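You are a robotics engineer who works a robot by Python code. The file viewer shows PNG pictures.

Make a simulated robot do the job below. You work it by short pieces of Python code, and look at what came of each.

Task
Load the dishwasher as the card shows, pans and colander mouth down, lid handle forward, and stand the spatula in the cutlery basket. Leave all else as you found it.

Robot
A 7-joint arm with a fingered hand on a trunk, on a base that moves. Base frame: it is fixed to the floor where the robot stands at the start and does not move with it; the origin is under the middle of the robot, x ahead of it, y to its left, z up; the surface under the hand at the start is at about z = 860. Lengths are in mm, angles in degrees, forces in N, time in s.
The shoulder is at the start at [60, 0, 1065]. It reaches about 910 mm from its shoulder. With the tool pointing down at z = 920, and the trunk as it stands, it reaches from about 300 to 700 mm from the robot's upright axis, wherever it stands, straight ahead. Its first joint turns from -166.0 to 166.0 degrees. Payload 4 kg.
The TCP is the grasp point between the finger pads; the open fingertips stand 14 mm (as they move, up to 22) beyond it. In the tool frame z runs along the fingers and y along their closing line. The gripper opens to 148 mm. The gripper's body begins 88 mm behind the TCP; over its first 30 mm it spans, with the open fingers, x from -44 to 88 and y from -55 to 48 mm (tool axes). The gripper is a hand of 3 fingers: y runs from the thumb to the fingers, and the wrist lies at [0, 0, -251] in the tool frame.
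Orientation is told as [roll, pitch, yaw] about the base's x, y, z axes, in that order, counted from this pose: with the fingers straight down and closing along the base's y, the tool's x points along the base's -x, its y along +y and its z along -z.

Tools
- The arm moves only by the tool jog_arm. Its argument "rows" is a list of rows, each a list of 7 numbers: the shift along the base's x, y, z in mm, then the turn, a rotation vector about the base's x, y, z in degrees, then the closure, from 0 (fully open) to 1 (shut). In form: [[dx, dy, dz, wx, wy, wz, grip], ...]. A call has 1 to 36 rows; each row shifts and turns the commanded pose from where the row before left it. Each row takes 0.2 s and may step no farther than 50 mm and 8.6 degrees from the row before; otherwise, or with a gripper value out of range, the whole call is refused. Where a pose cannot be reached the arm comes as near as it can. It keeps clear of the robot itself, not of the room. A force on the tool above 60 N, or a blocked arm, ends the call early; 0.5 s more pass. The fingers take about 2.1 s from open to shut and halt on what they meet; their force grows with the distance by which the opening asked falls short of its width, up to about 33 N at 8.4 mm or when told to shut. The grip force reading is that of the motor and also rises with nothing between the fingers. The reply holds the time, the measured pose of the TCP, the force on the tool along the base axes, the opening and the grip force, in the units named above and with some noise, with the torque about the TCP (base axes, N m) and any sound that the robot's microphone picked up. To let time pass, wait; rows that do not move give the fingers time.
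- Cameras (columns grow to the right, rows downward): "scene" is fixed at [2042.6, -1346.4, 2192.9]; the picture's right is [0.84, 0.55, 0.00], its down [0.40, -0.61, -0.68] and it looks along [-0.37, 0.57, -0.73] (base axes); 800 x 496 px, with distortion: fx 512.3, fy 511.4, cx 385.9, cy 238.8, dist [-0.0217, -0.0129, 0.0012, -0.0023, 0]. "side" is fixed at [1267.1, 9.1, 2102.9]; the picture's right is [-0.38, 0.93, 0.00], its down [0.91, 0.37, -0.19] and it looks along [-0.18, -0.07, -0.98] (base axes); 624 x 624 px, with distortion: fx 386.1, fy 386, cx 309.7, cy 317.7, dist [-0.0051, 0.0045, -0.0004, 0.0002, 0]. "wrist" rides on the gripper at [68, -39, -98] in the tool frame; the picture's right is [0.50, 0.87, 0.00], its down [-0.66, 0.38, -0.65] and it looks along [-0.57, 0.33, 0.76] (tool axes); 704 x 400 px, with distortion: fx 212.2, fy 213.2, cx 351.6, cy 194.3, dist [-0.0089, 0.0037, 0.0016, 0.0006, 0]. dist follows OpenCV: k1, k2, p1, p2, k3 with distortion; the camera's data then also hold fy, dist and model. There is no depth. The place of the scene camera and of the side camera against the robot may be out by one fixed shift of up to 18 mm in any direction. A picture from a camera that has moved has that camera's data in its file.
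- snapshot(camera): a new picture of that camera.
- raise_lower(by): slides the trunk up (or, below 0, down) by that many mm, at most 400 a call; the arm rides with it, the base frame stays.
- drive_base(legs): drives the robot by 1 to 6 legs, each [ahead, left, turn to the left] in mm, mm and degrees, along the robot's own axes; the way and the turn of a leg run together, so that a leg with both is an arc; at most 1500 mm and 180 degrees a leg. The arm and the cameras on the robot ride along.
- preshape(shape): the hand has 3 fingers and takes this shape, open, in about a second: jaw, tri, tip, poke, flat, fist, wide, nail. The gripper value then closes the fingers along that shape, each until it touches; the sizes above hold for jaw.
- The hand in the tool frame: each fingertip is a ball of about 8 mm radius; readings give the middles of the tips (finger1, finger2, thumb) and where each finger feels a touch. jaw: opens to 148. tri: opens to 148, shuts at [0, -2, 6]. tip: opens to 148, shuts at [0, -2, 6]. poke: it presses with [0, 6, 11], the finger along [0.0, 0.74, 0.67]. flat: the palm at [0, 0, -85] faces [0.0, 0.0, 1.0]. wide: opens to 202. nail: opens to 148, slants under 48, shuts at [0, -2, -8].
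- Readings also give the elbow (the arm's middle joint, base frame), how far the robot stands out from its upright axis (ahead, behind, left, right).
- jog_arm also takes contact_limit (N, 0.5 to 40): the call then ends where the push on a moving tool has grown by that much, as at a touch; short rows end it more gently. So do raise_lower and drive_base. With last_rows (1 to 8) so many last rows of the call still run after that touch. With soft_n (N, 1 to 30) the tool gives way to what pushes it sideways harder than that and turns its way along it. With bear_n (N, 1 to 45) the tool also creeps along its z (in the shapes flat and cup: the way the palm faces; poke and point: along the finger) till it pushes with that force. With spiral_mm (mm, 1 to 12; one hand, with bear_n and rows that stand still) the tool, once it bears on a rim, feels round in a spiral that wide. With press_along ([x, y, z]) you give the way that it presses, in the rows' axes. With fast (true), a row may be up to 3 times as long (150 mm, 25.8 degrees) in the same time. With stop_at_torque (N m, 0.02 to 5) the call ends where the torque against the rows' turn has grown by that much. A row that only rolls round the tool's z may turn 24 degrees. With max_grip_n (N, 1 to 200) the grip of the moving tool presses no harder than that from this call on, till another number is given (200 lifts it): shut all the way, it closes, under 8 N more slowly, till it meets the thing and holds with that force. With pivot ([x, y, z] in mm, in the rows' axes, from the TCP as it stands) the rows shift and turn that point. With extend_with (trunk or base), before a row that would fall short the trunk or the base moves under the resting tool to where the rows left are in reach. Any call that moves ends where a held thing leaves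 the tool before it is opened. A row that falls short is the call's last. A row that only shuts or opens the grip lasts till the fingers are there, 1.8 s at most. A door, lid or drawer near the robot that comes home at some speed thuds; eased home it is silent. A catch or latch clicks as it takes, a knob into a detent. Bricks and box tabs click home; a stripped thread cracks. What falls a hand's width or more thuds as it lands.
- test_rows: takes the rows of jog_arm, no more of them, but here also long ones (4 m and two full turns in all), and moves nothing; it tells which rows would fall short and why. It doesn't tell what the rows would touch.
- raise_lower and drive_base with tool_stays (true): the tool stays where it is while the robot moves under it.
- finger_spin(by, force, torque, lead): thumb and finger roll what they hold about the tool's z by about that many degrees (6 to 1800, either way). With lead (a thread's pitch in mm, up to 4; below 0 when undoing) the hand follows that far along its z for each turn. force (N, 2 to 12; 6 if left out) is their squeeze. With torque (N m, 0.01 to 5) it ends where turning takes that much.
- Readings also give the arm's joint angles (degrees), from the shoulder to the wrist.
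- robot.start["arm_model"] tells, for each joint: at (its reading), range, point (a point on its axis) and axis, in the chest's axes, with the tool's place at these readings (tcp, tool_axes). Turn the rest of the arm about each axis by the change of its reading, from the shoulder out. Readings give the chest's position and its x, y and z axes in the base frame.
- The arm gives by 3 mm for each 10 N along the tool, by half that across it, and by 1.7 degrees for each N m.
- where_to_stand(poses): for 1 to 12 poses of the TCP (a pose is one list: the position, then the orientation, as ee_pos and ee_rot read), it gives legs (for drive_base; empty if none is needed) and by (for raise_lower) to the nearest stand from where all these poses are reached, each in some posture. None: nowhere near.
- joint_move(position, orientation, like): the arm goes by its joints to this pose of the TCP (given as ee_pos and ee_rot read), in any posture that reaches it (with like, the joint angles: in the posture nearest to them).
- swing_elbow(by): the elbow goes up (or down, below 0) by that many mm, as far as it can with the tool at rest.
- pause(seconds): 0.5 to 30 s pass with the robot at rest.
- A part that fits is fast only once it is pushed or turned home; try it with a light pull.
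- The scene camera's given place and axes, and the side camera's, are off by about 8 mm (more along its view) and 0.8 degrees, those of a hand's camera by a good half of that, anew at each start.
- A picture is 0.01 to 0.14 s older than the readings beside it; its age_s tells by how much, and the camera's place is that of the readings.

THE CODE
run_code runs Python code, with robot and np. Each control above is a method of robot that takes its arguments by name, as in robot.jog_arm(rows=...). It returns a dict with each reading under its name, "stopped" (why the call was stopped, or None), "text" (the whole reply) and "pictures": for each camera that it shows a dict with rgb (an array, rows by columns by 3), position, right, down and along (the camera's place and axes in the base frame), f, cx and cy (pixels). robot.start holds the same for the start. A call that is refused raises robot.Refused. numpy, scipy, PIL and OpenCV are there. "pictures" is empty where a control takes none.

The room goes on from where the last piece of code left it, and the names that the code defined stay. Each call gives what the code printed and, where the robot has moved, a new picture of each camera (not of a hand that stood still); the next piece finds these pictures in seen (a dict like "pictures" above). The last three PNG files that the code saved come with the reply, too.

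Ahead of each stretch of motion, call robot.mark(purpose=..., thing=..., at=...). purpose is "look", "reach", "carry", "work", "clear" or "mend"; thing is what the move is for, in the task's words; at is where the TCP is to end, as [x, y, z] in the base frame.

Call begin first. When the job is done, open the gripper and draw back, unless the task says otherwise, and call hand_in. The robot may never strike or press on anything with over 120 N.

Request:
begin()

```text
The code runs in /workdir/runs/start0.
time_s: 0.0
ee_pos: [363.4, 294.0, 1108.6]
ee_rot: [0.1, 0.0, -0.1]
wrist_force: [0.8, 0.9, -0.4]
moment: [0.0, -0.03, -0.04]
opening: 147.7
grip_force: 0.1
shape: jaw
fingertips: [[70.8, 41.4, 5.7], [-70.8, 42.0, 6.1], [-0.1, -82.6, 6.1]]
joint angles: [-32.3, 11.0, 13.8, 90.9, -2.6, 78.5, -43.6]
elbow: [138.9, 59.8, 1392.6]
trunk travel left (down, up): [-500.0, 90.0]
robot x, y, heading: [0.1, 3.6, -0.1]
stands out: [446.0, 285.0, 347.0, 261.0]
chest position: [-0.8, -0.2, 1064.7]
chest axes: [[1.0, -0.0001, 0.0001], [0.0001, 1.0, -0.0001], [-0.0001, 0.0001, 1.0]]
at 0 s; pictures: scene, wrist, side
```

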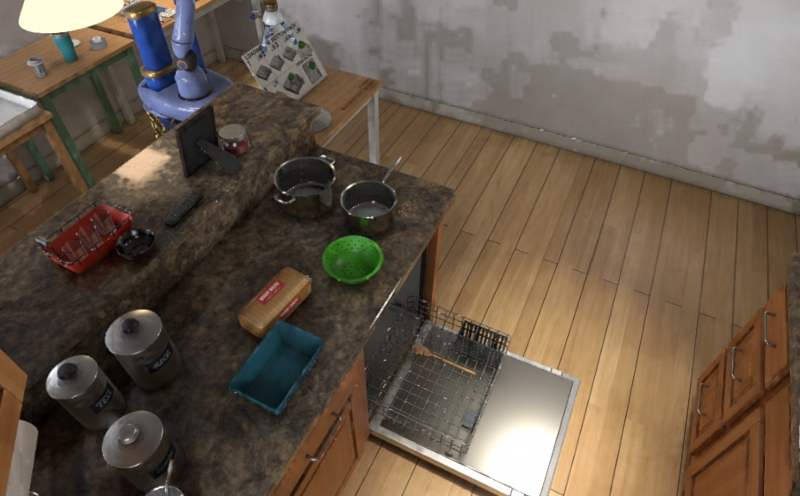

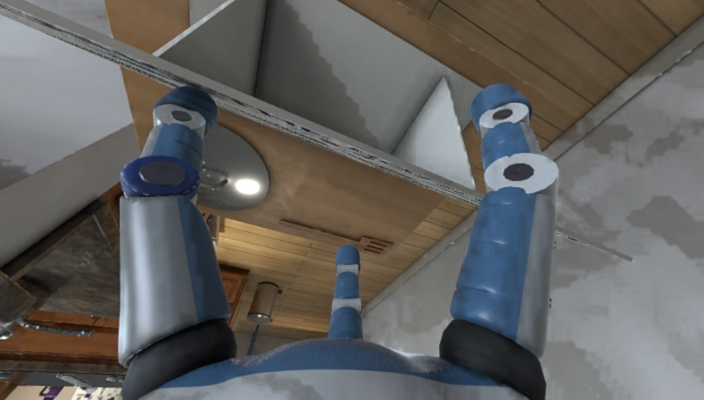

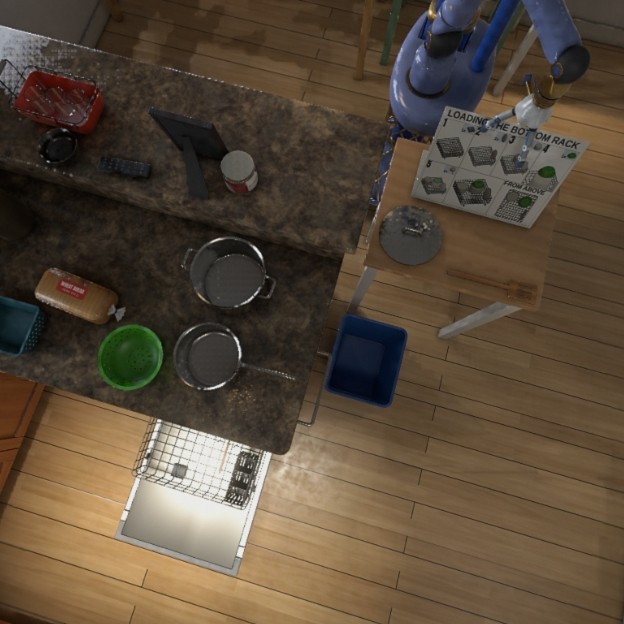

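```python
from PIL import Image
import cv2, json
S=robot.start
print({k:v for k,v in S.items() if k not in('pictures','text')})
for k,p in S['pictures'].items():
    print(k,{a:b for a,b in p.items() if a!='rgb'})
def crop(img,box,s,name):
    im=Image.fromarray(img).crop(box)
    im=im.resize((int(im.width*s),int(im.height*s)),Image.LANCZOS); im.save(name)
crop(S['pictures']['side']['rgb'],(400,90,610,250),6,'a.png')
crop(S['pictures']['scene']['rgb'],(225,0,345,120),8,'b.png')
crop(S['pictures']['scene']['rgb'],(350,270,600,496),5,'c.png')
```

```text
{'stopped': None, 'time_s': 0.0, 'ee_pos': [363.4, 294.0, 1108.6], 'ee_rot': [0.1, 0.0, -0.1], 'wrist_force': [0.8, 0.9, -0.4], 'moment': [0.0, -0.03, -0.04], 'opening': 147.7, 'grip_force': 0.1, 'shape': 'jaw', 'fingertips': [[70.8, 41.4, 5.7], [-70.8, 42.0, 6.1], [-0.1, -82.6, 6.1]], 'joint angles': [-32.3, 11.0, 13.8, 90.9, -2.6, 78.5, -43.6], 'elbow': [138.9, 59.8, 1392.6], 'trunk travel left (down, up)': [-500.0, 90.0], 'robot x, y, heading': [0.1, 3.6, -0.1], 'stands out': [446.0, 285.0, 347.0, 261.0], 'chest position': [-0.8, -0.2, 1064.7], 'chest axes': [[1.0, -0.0001, 0.0001], [0.0001, 1.0, -0.0001], [-0.0001, 0.0001, 1.0]], 'arm_model': {'at': [-32.32, 11.0, 13.79, 90.88, -2.63, 78.45, -43.57], 'range': [[-164.0, 164.0], [-84.0, 118.0], [-147.0, 147.0], [2.0, 147.0], [-164.0, 164.0], [-115.0, 115.0], [-172.0, 172.0]], 'point': [[60.1, -0.1, -161.7], [60.1, -0.1, 0.2], [76.4, 10.1, 99.3], [139.1, 60.1, 323.9], [215.3, 137.6, 338.9], [363.9, 293.7, 294.8], [363.9, 293.7, 224.8]], 'axis': [[-0.0001, 0.0001, -1.0], [-0.5347, 0.845, 0.0002], [0.1612, 0.1018, 0.9816], [-0.717, 0.6956, 0.0456], [0.6757, 0.7095, -0.2002], [-0.7241, 0.6897, 0.0007], [-0.0005, 0.0004, -1.0]], 'slides': [False, False, False, False, False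, False, False], 'tcp': [363.8, 293.8, 44.2], 'tool_axes': [[-1.0, 0.0006, 0.0005], [0.0006, 1.0, 0.0004], [-0.0005, 0.0004, -1.0]]}}
scene {'position': array([ 2042.6, -1346.4,  2192.9]), 'right': array([0.8377, 0.5461, 0.    ]), 'down': array([ 0.3983, -0.611 , -0.6842]), 'along': array([-0.3736,  0.5731, -0.7293]), 'f': 512.3, 'cx': 385.9, 'cy': 238.8, 'fy': 511.4, 'dist': array([-0.0217, -0.0129,  0.0012, -0.0023,  0.    ]), 'model': 'radial', 'age_s': 0.081}
wrist {'position': array([ 295.6,  255.9, 1206.8]), 'right': array([-0.4997,  0.8662, -0.0009]), 'down': array([0.6548, 0.3785, 0.6541]), 'along': array([ 0.5669,  0.3263, -0.7564]), 'f': 212.2, 'cx': 351.6, 'cy': 194.3, 'fy': 213.2, 'dist': array([-0.0089,  0.0037,  0.0016,  0.0006,  0.    ]), 'model': 'radial', 'age_s': 0.03}
side {'position': array([1267.1,    9.1, 2102.9]), 'right': array([-0.3762,  0.9265,  0.    ]), 'down': array([ 0.9092,  0.3692, -0.1923]), 'along': array([-0.1782, -0.0724, -0.9813]), 'f': 386.1, 'cx': 309.7, 'cy': 317.7, 'fy': 386.0, 'dist': array([-0.0051,  0.0045, -0.0004,  0.0002,  0.    ]), 'model': 'radial', 'age_s': 0.05}
at 0 s; pictures: a.png, b.png, c.png
```

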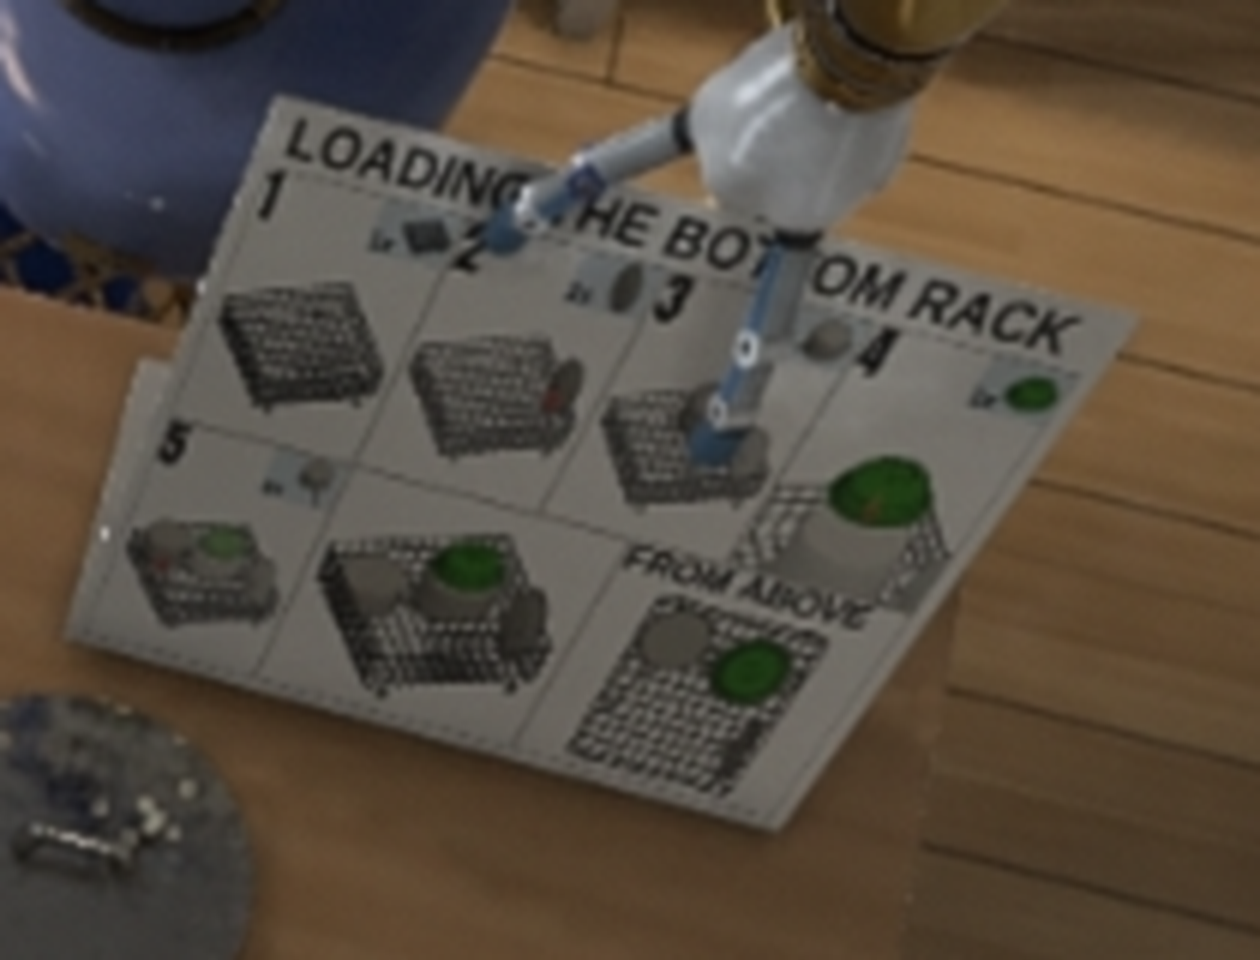

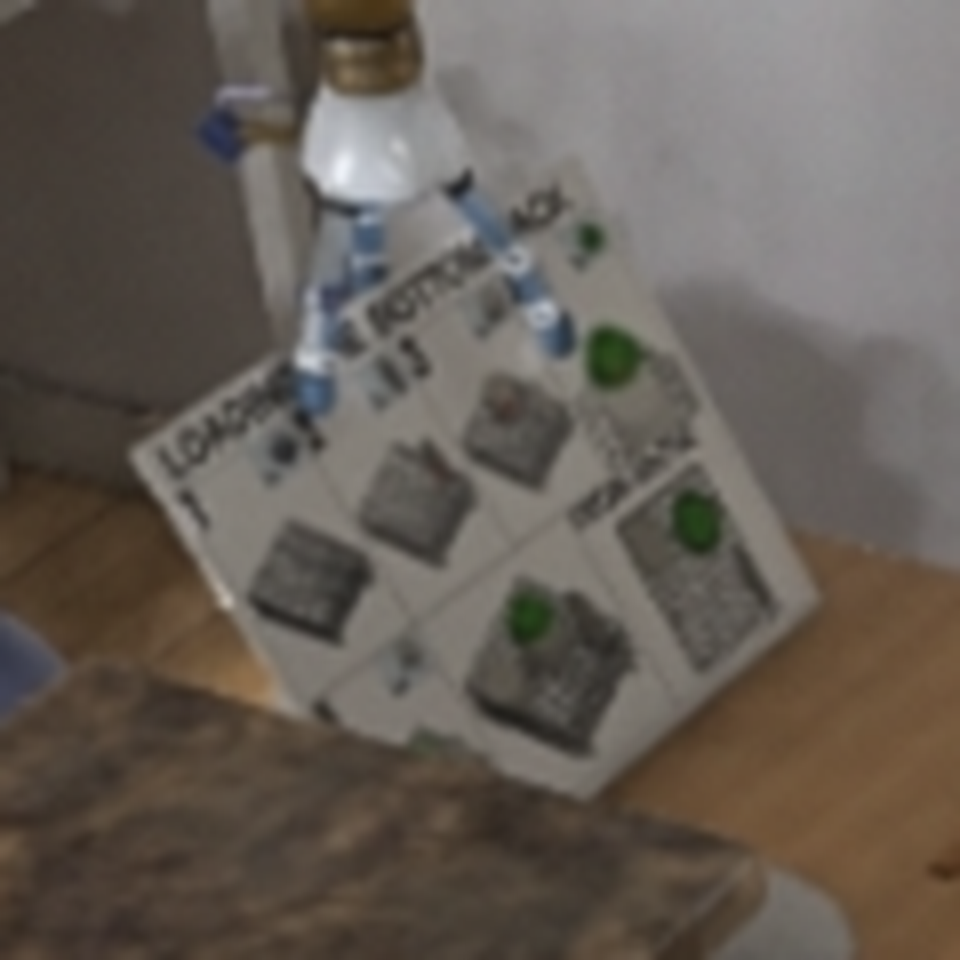

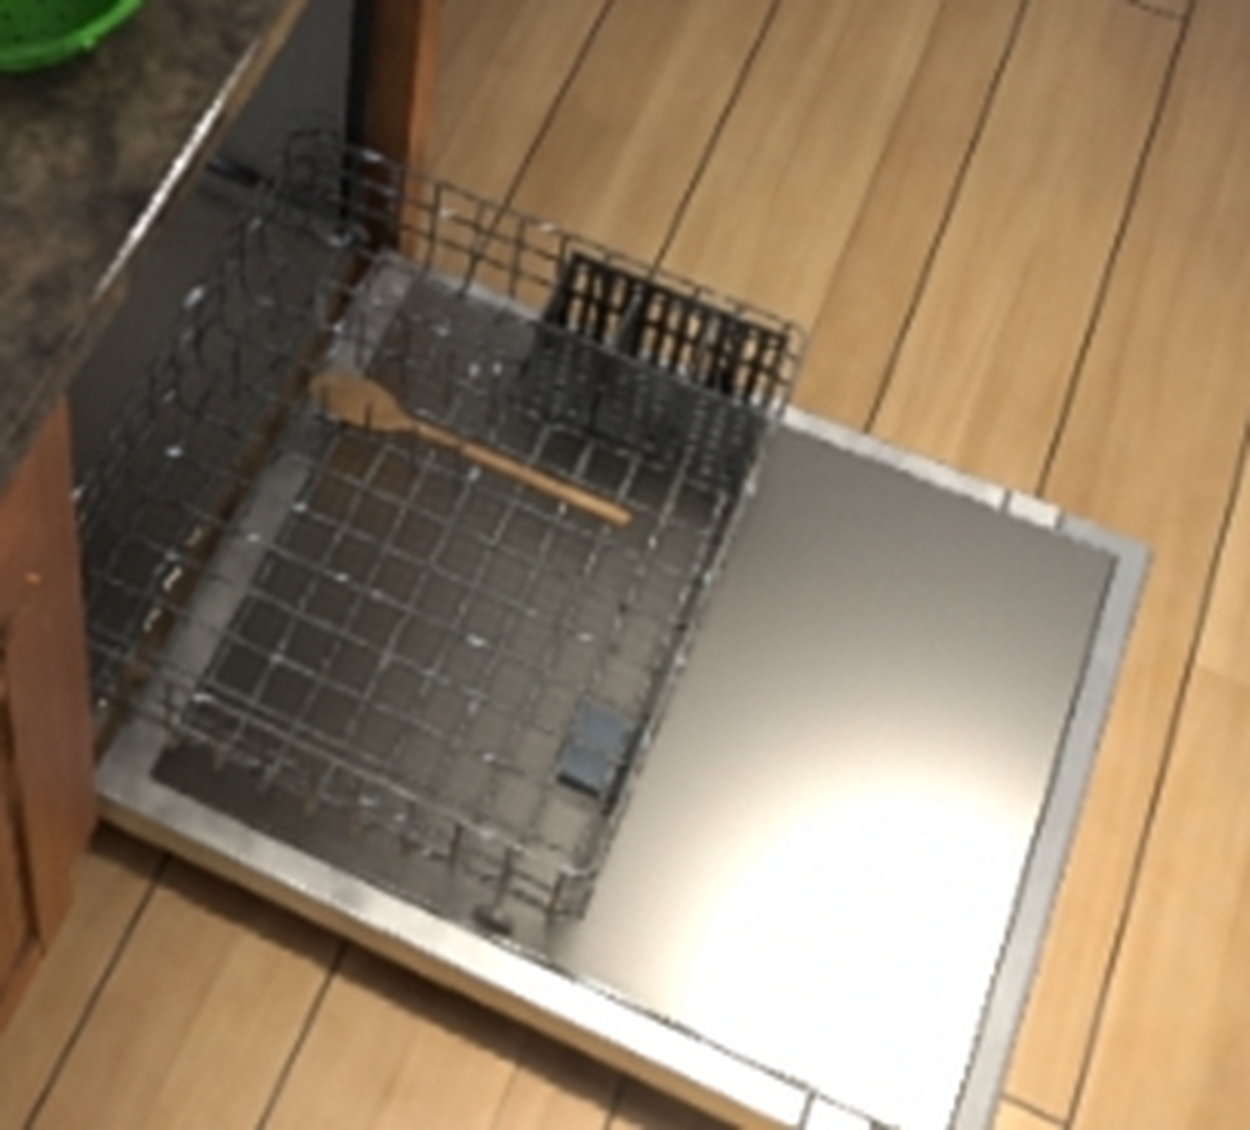

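```python
def avg(cam,n=8):
    ps=[robot.snapshot(camera=cam)['pictures'][cam] for _ in range(n)]
    p=dict(ps[-1]); p['rgb']=np.mean([q['rgb'].astype(float) for q in ps],0).round().astype(np.uint8); return p
def camK(p):
    return np.array([[p['f'],0,p['cx']],[0,p['fy'],p['cy']],[0,0,1.]]),np.array(p['dist'],float)
def camR(p): return np.array([p['right'],p['down'],p['along']],float)
def proj(p,X):
    X=np.asarray(X,float); sh=X.shape[:-1]; X=X.reshape(-1,3)
    c=(X-np.array(p['position']))@camR(p).T
    z=np.where(c[:,2]>1e-6,c[:,2],np.nan)
    x=c[:,0]/z;y=c[:,1]/z; k1,k2,p1,p2,k3=p['dist']; r2=x*x+y*y
    d=1+k1*r2+k2*r2*r2+k3*r2**3
    xd=x*d+2*p1*x*y+p2*(r2+2*x*x); yd=y*d+p1*(r2+2*y*y)+2*p2*x*y
    o=np.stack([p['f']*xd+p['cx'],p['fy']*yd+p['cy']],-1)
    o[r2>5]=np.nan
    return o.reshape(sh+(2,))
def ray(p,uv):
    K,d=camK(p); n=cv2.undistortPoints(np.array(uv,float).reshape(-1,1,2),K,d).reshape(-1,2)
    v=np.c_[n,np.ones(len(n))]@camR(p); v/=np.linalg.norm(v,axis=1)[:,None]
    return v[0] if np.ndim(uv)==1 else v
def onz(p,uv,z):
    v=ray(p,uv); o=np.array(p['position'])
    return o+v*((z-o[2])/v[...,2])[...,None] if v.ndim>1 else o+v*(z-o[2])/v[2]
def tri(obs):
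    A=np.zeros((3,3));b=np.zeros(3);L=[]
    for p,uv in obs:
        v=ray(p,uv);M=np.eye(3)-np.outer(v,v);A+=M;b+=M@np.array(p['position']);L.append((M,np.array(p['position'])))
    X=np.linalg.solve(A,b);return X,[round(float(np.linalg.norm(M@(X-o))),1) for M,o in L]
def warp(p,O,U,V,w,h,res):
    u,v=np.meshgrid(np.arange(int(w/res))*res,np.arange(int(h/res))*res)
    X=np.array(O)+u[...,None]*np.array(U)+v[...,None]*np.array(V)
    m=np.nan_to_num(proj(p,X),nan=-10).astype(np.float32)
    return cv2.remap(p['rgb'],m[...,0],m[...,1],cv2.INTER_CUBIC)
sc0=avg('scene');sd0=avg('side');wr0=avg('wrist',4)
crop(sc0['rgb'],(0,0,800,496),2,'a.png'); crop(sd0['rgb'],(0,0,624,624),2,'b.png'); crop(wr0['rgb'],(0,0,704,400),2,'c.png')
```

```text
at 0 s; pictures: a.png, b.png, c.png
```

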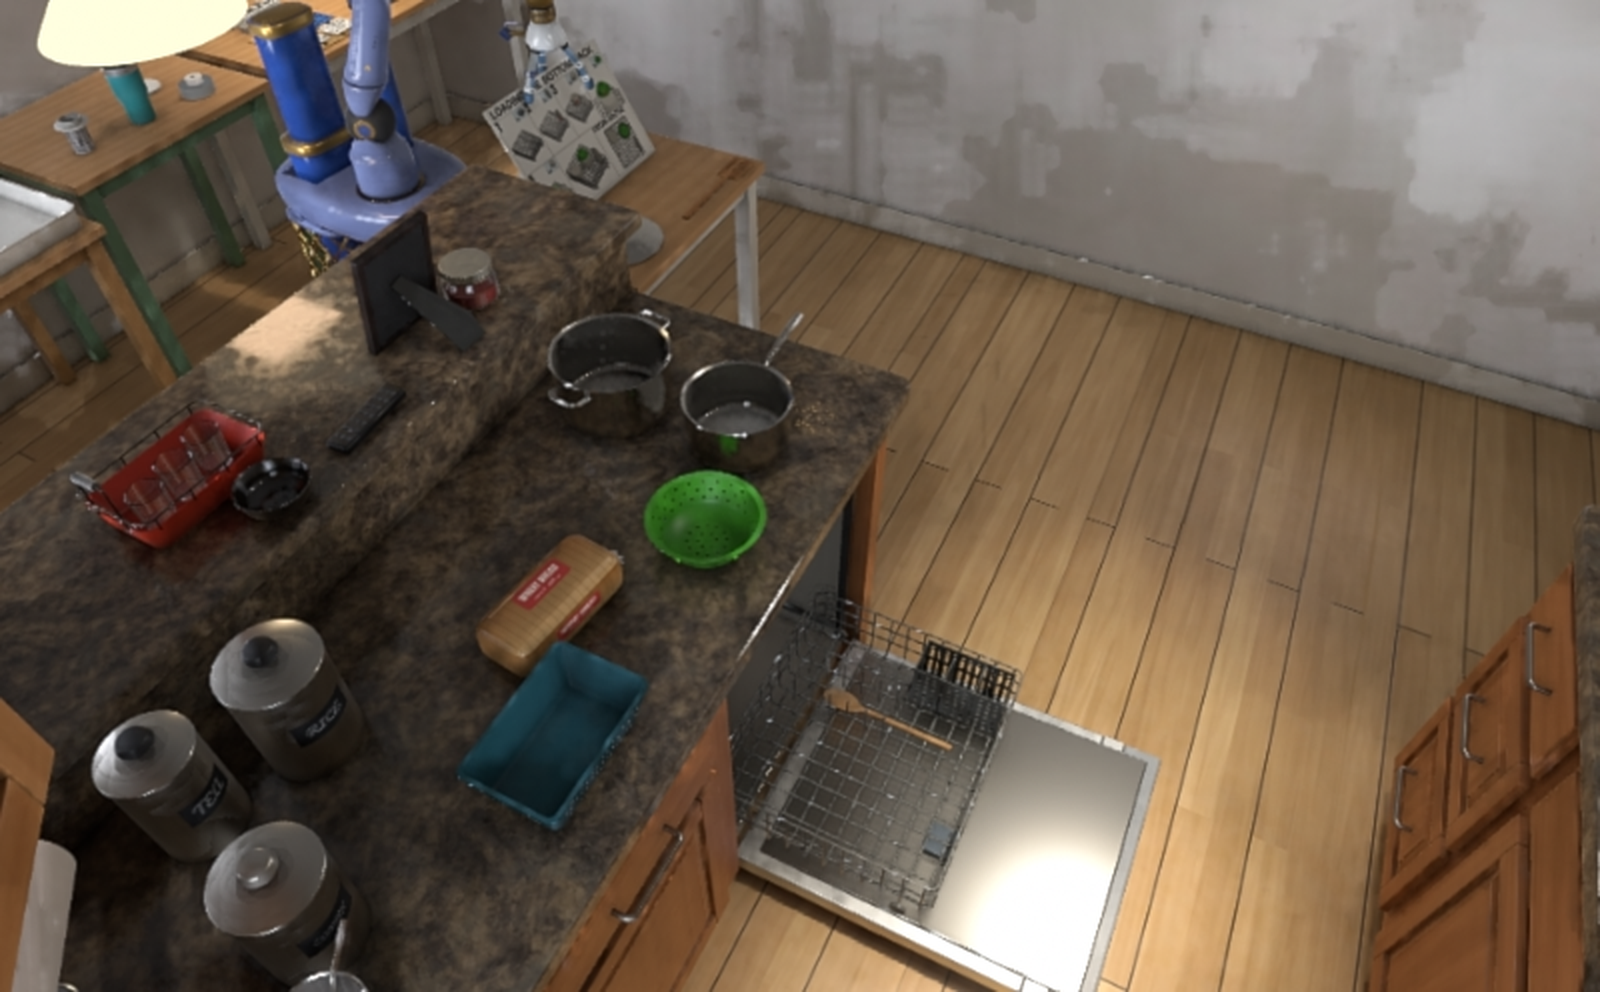

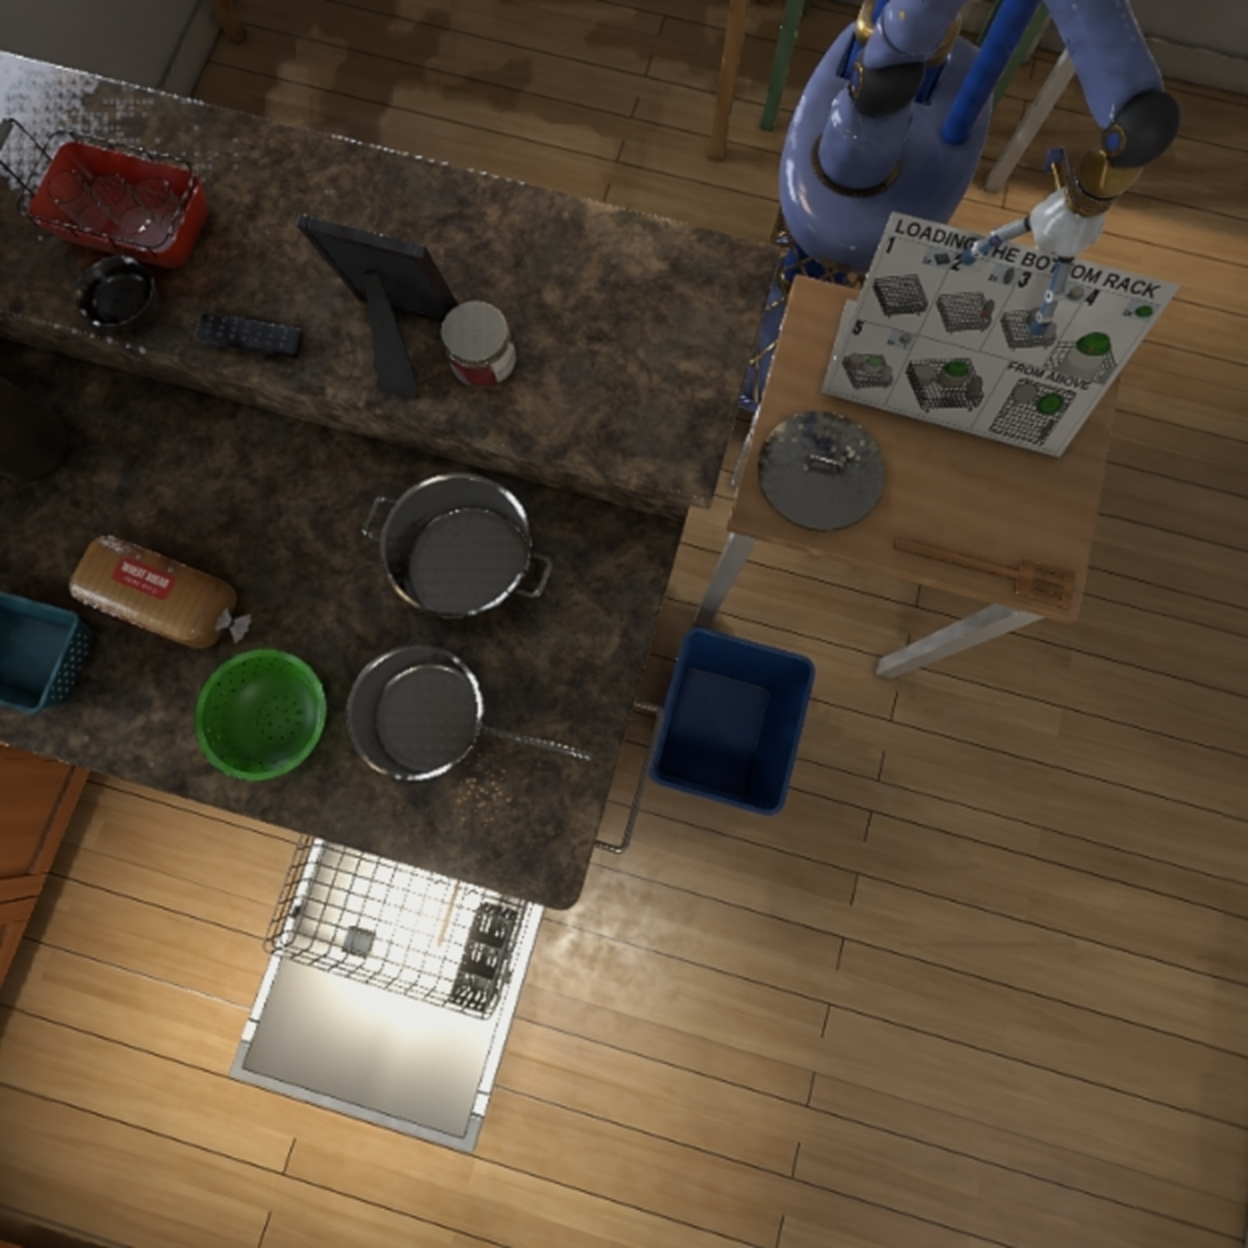

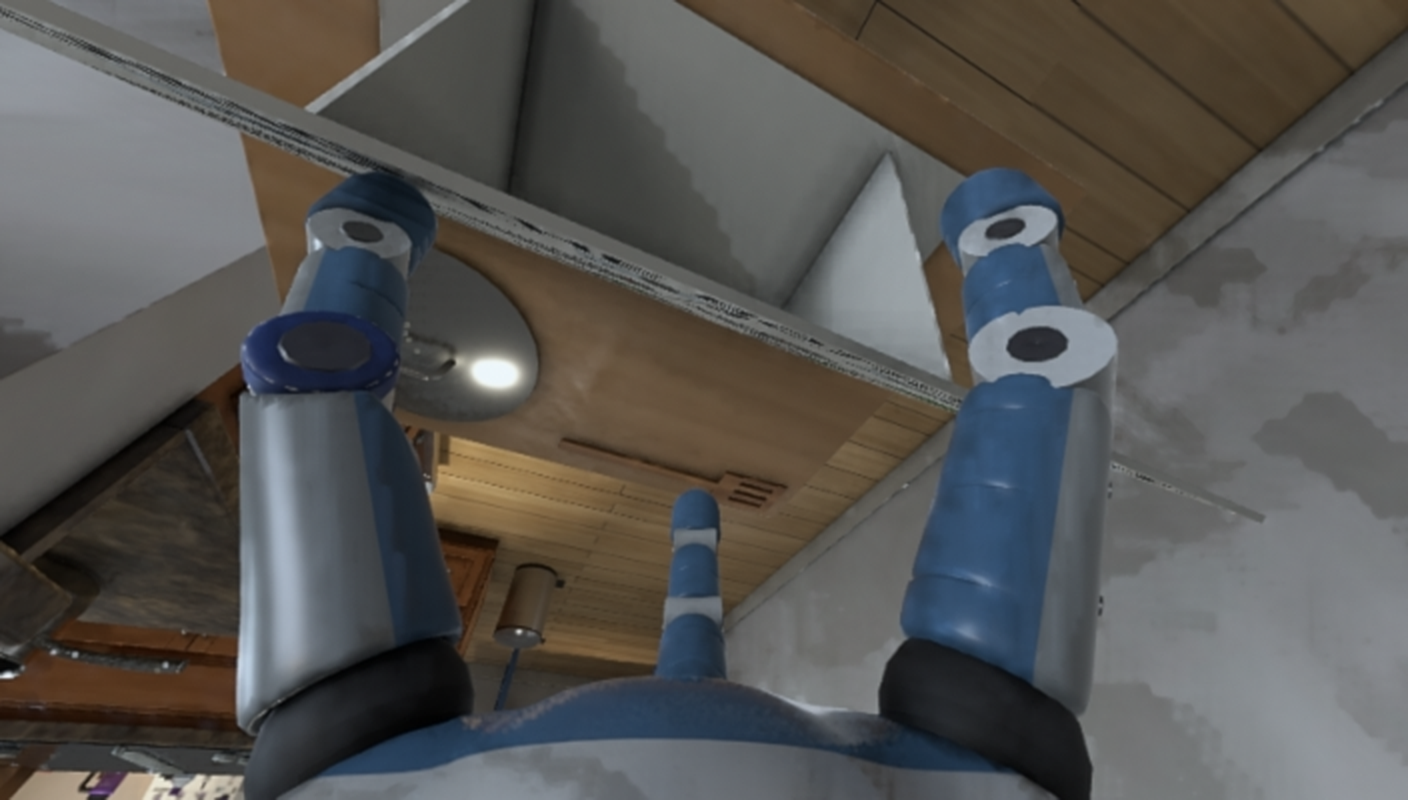

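```python
def h2(u,v,s=2,ox=0,oy=0): return ((u+.5)/s-.5+ox,(v+.5)/s-.5+oy)
C={'counter corner':((910,380),(577,908)),'table fr':((765,163),(1078,617)),'door fr':((1160,760),(473,1152)),
'cardTL':((482,112),(890,213)),'cardTR':((596,38),(1178,285)),'cardBR':((655,150),(1061,456)),
'colander':((705,519),(261,714)),'saucepan':((737,399),(415,712)),'pot':((610,353),(456,545)),'sp handle end':((801,315),(590,757)),
'jar':((466,265),(477,333)),'bar corner':((640,213),(708,505)),'spoon end':((950,746),(441,944)),'soap':((937,840),(358,941)),
'rack fr':((1020,672),(497,1018)),'rack fl':((935,890),(265,945))}
for k,(a,b) in C.items():
    X,e=tri([(sc0,h2(*a)),(sd0,h2(*b))]);print(k,X.round(),e)
```

```text
counter corner [1458.   19.  905.] [5.1, 5.1]
table fr [734. 612. 853.] [9.1, 9.1]
door fr [2161.   10.  147.] [8.4, 8.4]
cardTL [ 368.   65. 1125.] [2.9, 2.9]
cardTR [ 341.  476. 1134.] [7.9, 7.9]
cardBR [472. 503. 862.] [6.4, 6.4]
colander [1371. -518.  968.] [3.6, 3.6]
saucepan [1282. -297. 1011.] [3.4, 3.4]
pot [1041. -338. 1033.] [3.6, 3.6]
sp handle end [1250.  -42. 1012.] [5.8, 5.8]
jar [ 785. -395. 1155.] [4.2, 4.2]
bar corner [ 867.  -21. 1088.] [2.0, 2.0]
spoon end [1765. -238.  200.] [8.8, 8.8]
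soap [1837. -427.  176.] [6.0, 6.0]
rack fr [1829.  -50.  299.] [5.5, 5.5]
rack fl [1886. -580.  312.] [11.2, 11.2]
at 0 s; pictures: none, as the robot has not moved
```

```python
def plan(p,z,x0,x1,y0,y1,res,name=None,grid=200,gain=1):
    # picture: right=+y, down=+x
    im=warp(p,[x0,y0,z],[0,1,0],[1,0,0],y1-y0,x1-x0,res)
    im=np.clip(255*(im/255.)**(1/gain),0,255).astype(np.uint8).copy()
    if grid:
      for x in range(int(np.ceil(x0/grid))*grid,int(x1),grid):
        r=int((x-x0)/res); cv2.line(im,(0,r),(12,r),(255,255,0),1); cv2.putText(im,str(x),(14,r+4),0,0.4,(255,255,0),1)
        for y in range(int(np.ceil(y0/grid))*grid,int(y1),grid):
            c=int((y-y0)/res); cv2.drawMarker(im,(c,r),(0,255,255),cv2.MARKER_CROSS,6,1)
      for y in range(int(np.ceil(y0/grid))*grid,int(y1),grid):
        c=int((y-y0)/res); cv2.putText(im,str(y),(c-14,12),0,0.4,(255,255,0),1)
    if name: Image.fromarray(im).save(name)
    return im
plan(sd0,0,-1000,3400,-1800,2000,3.5,'a.png',gain=1.4);plan(sc0,0,-1000,3600,-1800,2400,3.5,'b.png',gain=1.4);plan(wr0,0,-500,4500,-1800,2400,4,'c.png',gain=1.4)
```

```text
at 0 s; pictures: a.png, b.png, c.png
```

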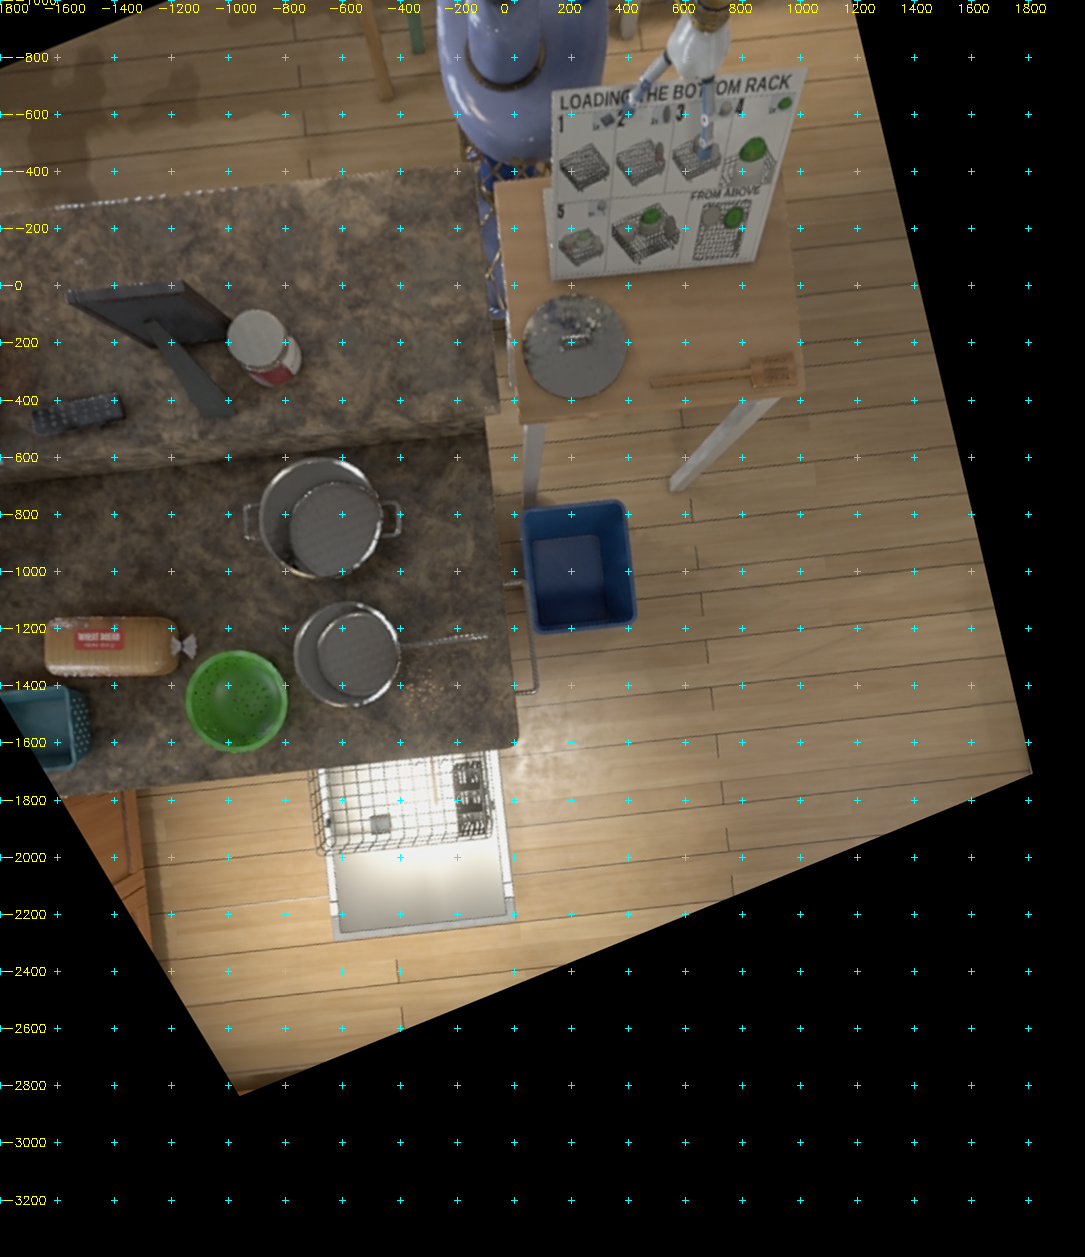

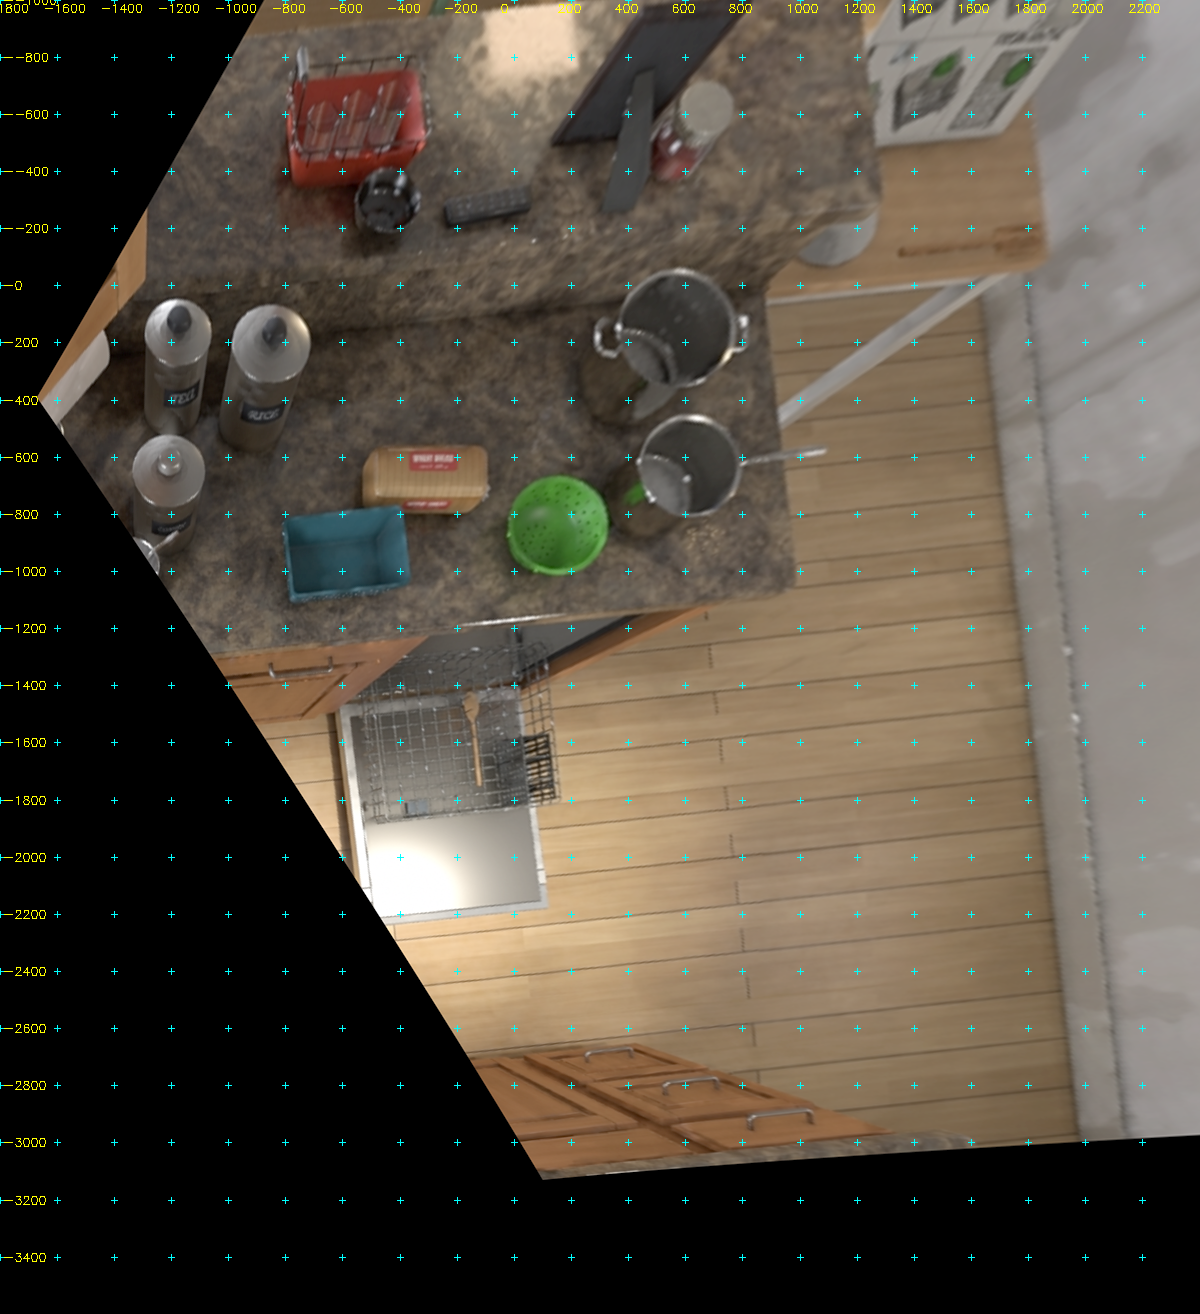

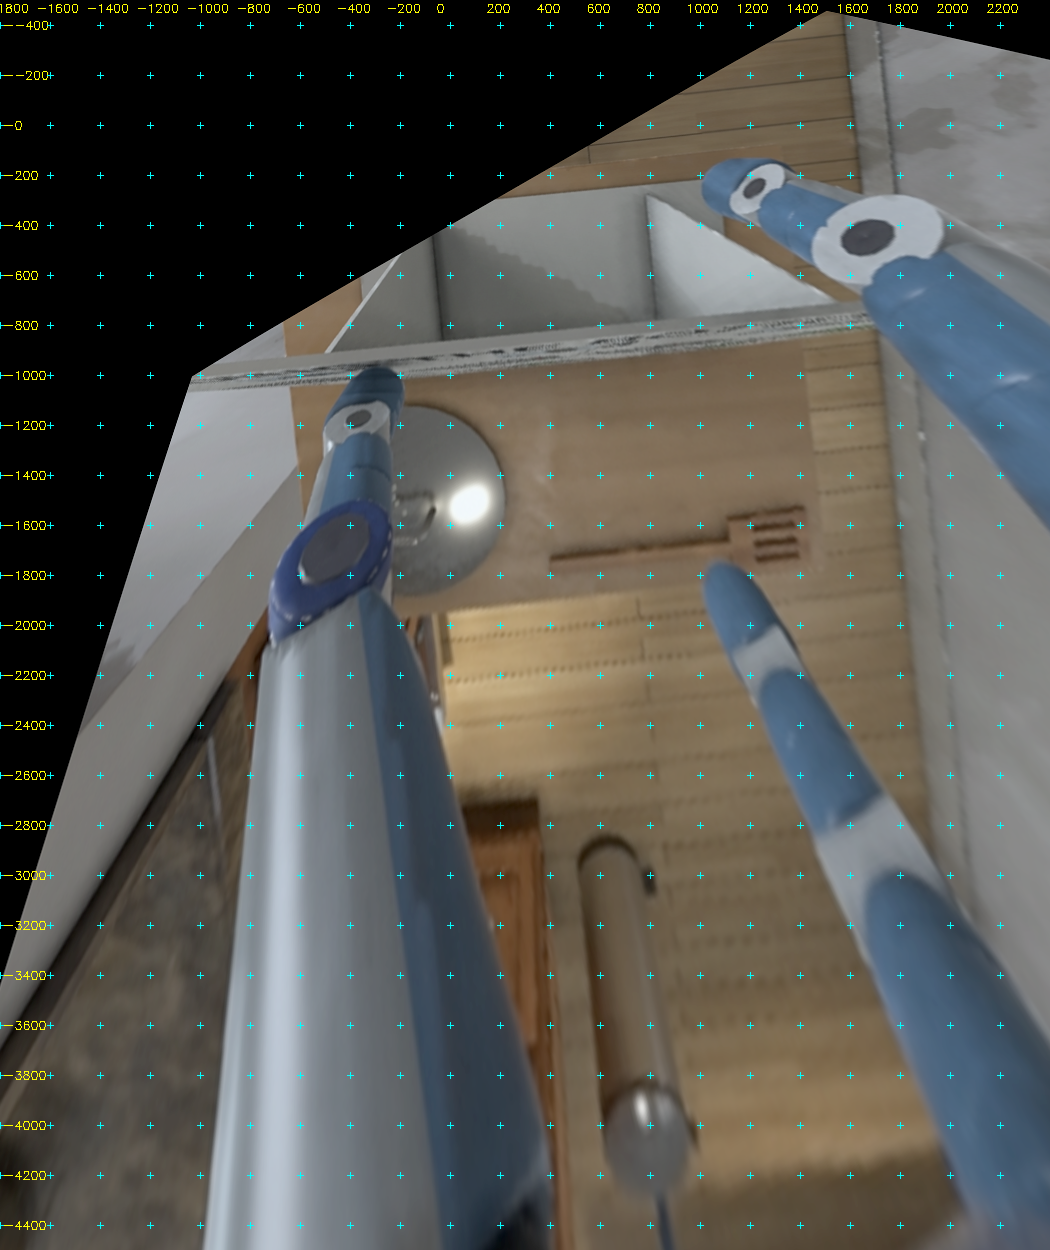

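```python
sd0=avg('side',24); sc0=avg('scene',24)
src=np.float32([h2(890,213),h2(1178,285),h2(1061,456),h2(822,393)])
dst=np.float32([[0,0],[1400,0],[1400,990],[0,990]])
H=cv2.getPerspectiveTransform(src,dst)
im=cv2.warpPerspective(sd0['rgb'],H,(1400,990),flags=cv2.INTER_LANCZOS4)
Image.fromarray(np.clip(im*1.6,0,255).astype(np.uint8)).save('a.png')
def cropg(img,box,s,name,g=1.0,k=1.0):
    a=np.clip(255*k*(img/255.)**(1/g),0,255).astype(np.uint8); crop(a,box,s,name)
cropg(sc0['rgb'],(355,285,525,465),7,'b.png',1.5)
cropg(sd0['rgb'],(120,405,285,530),8,'c.png',0.8)
```

```text
at 0 s; pictures: a.png, b.png, c.png
```

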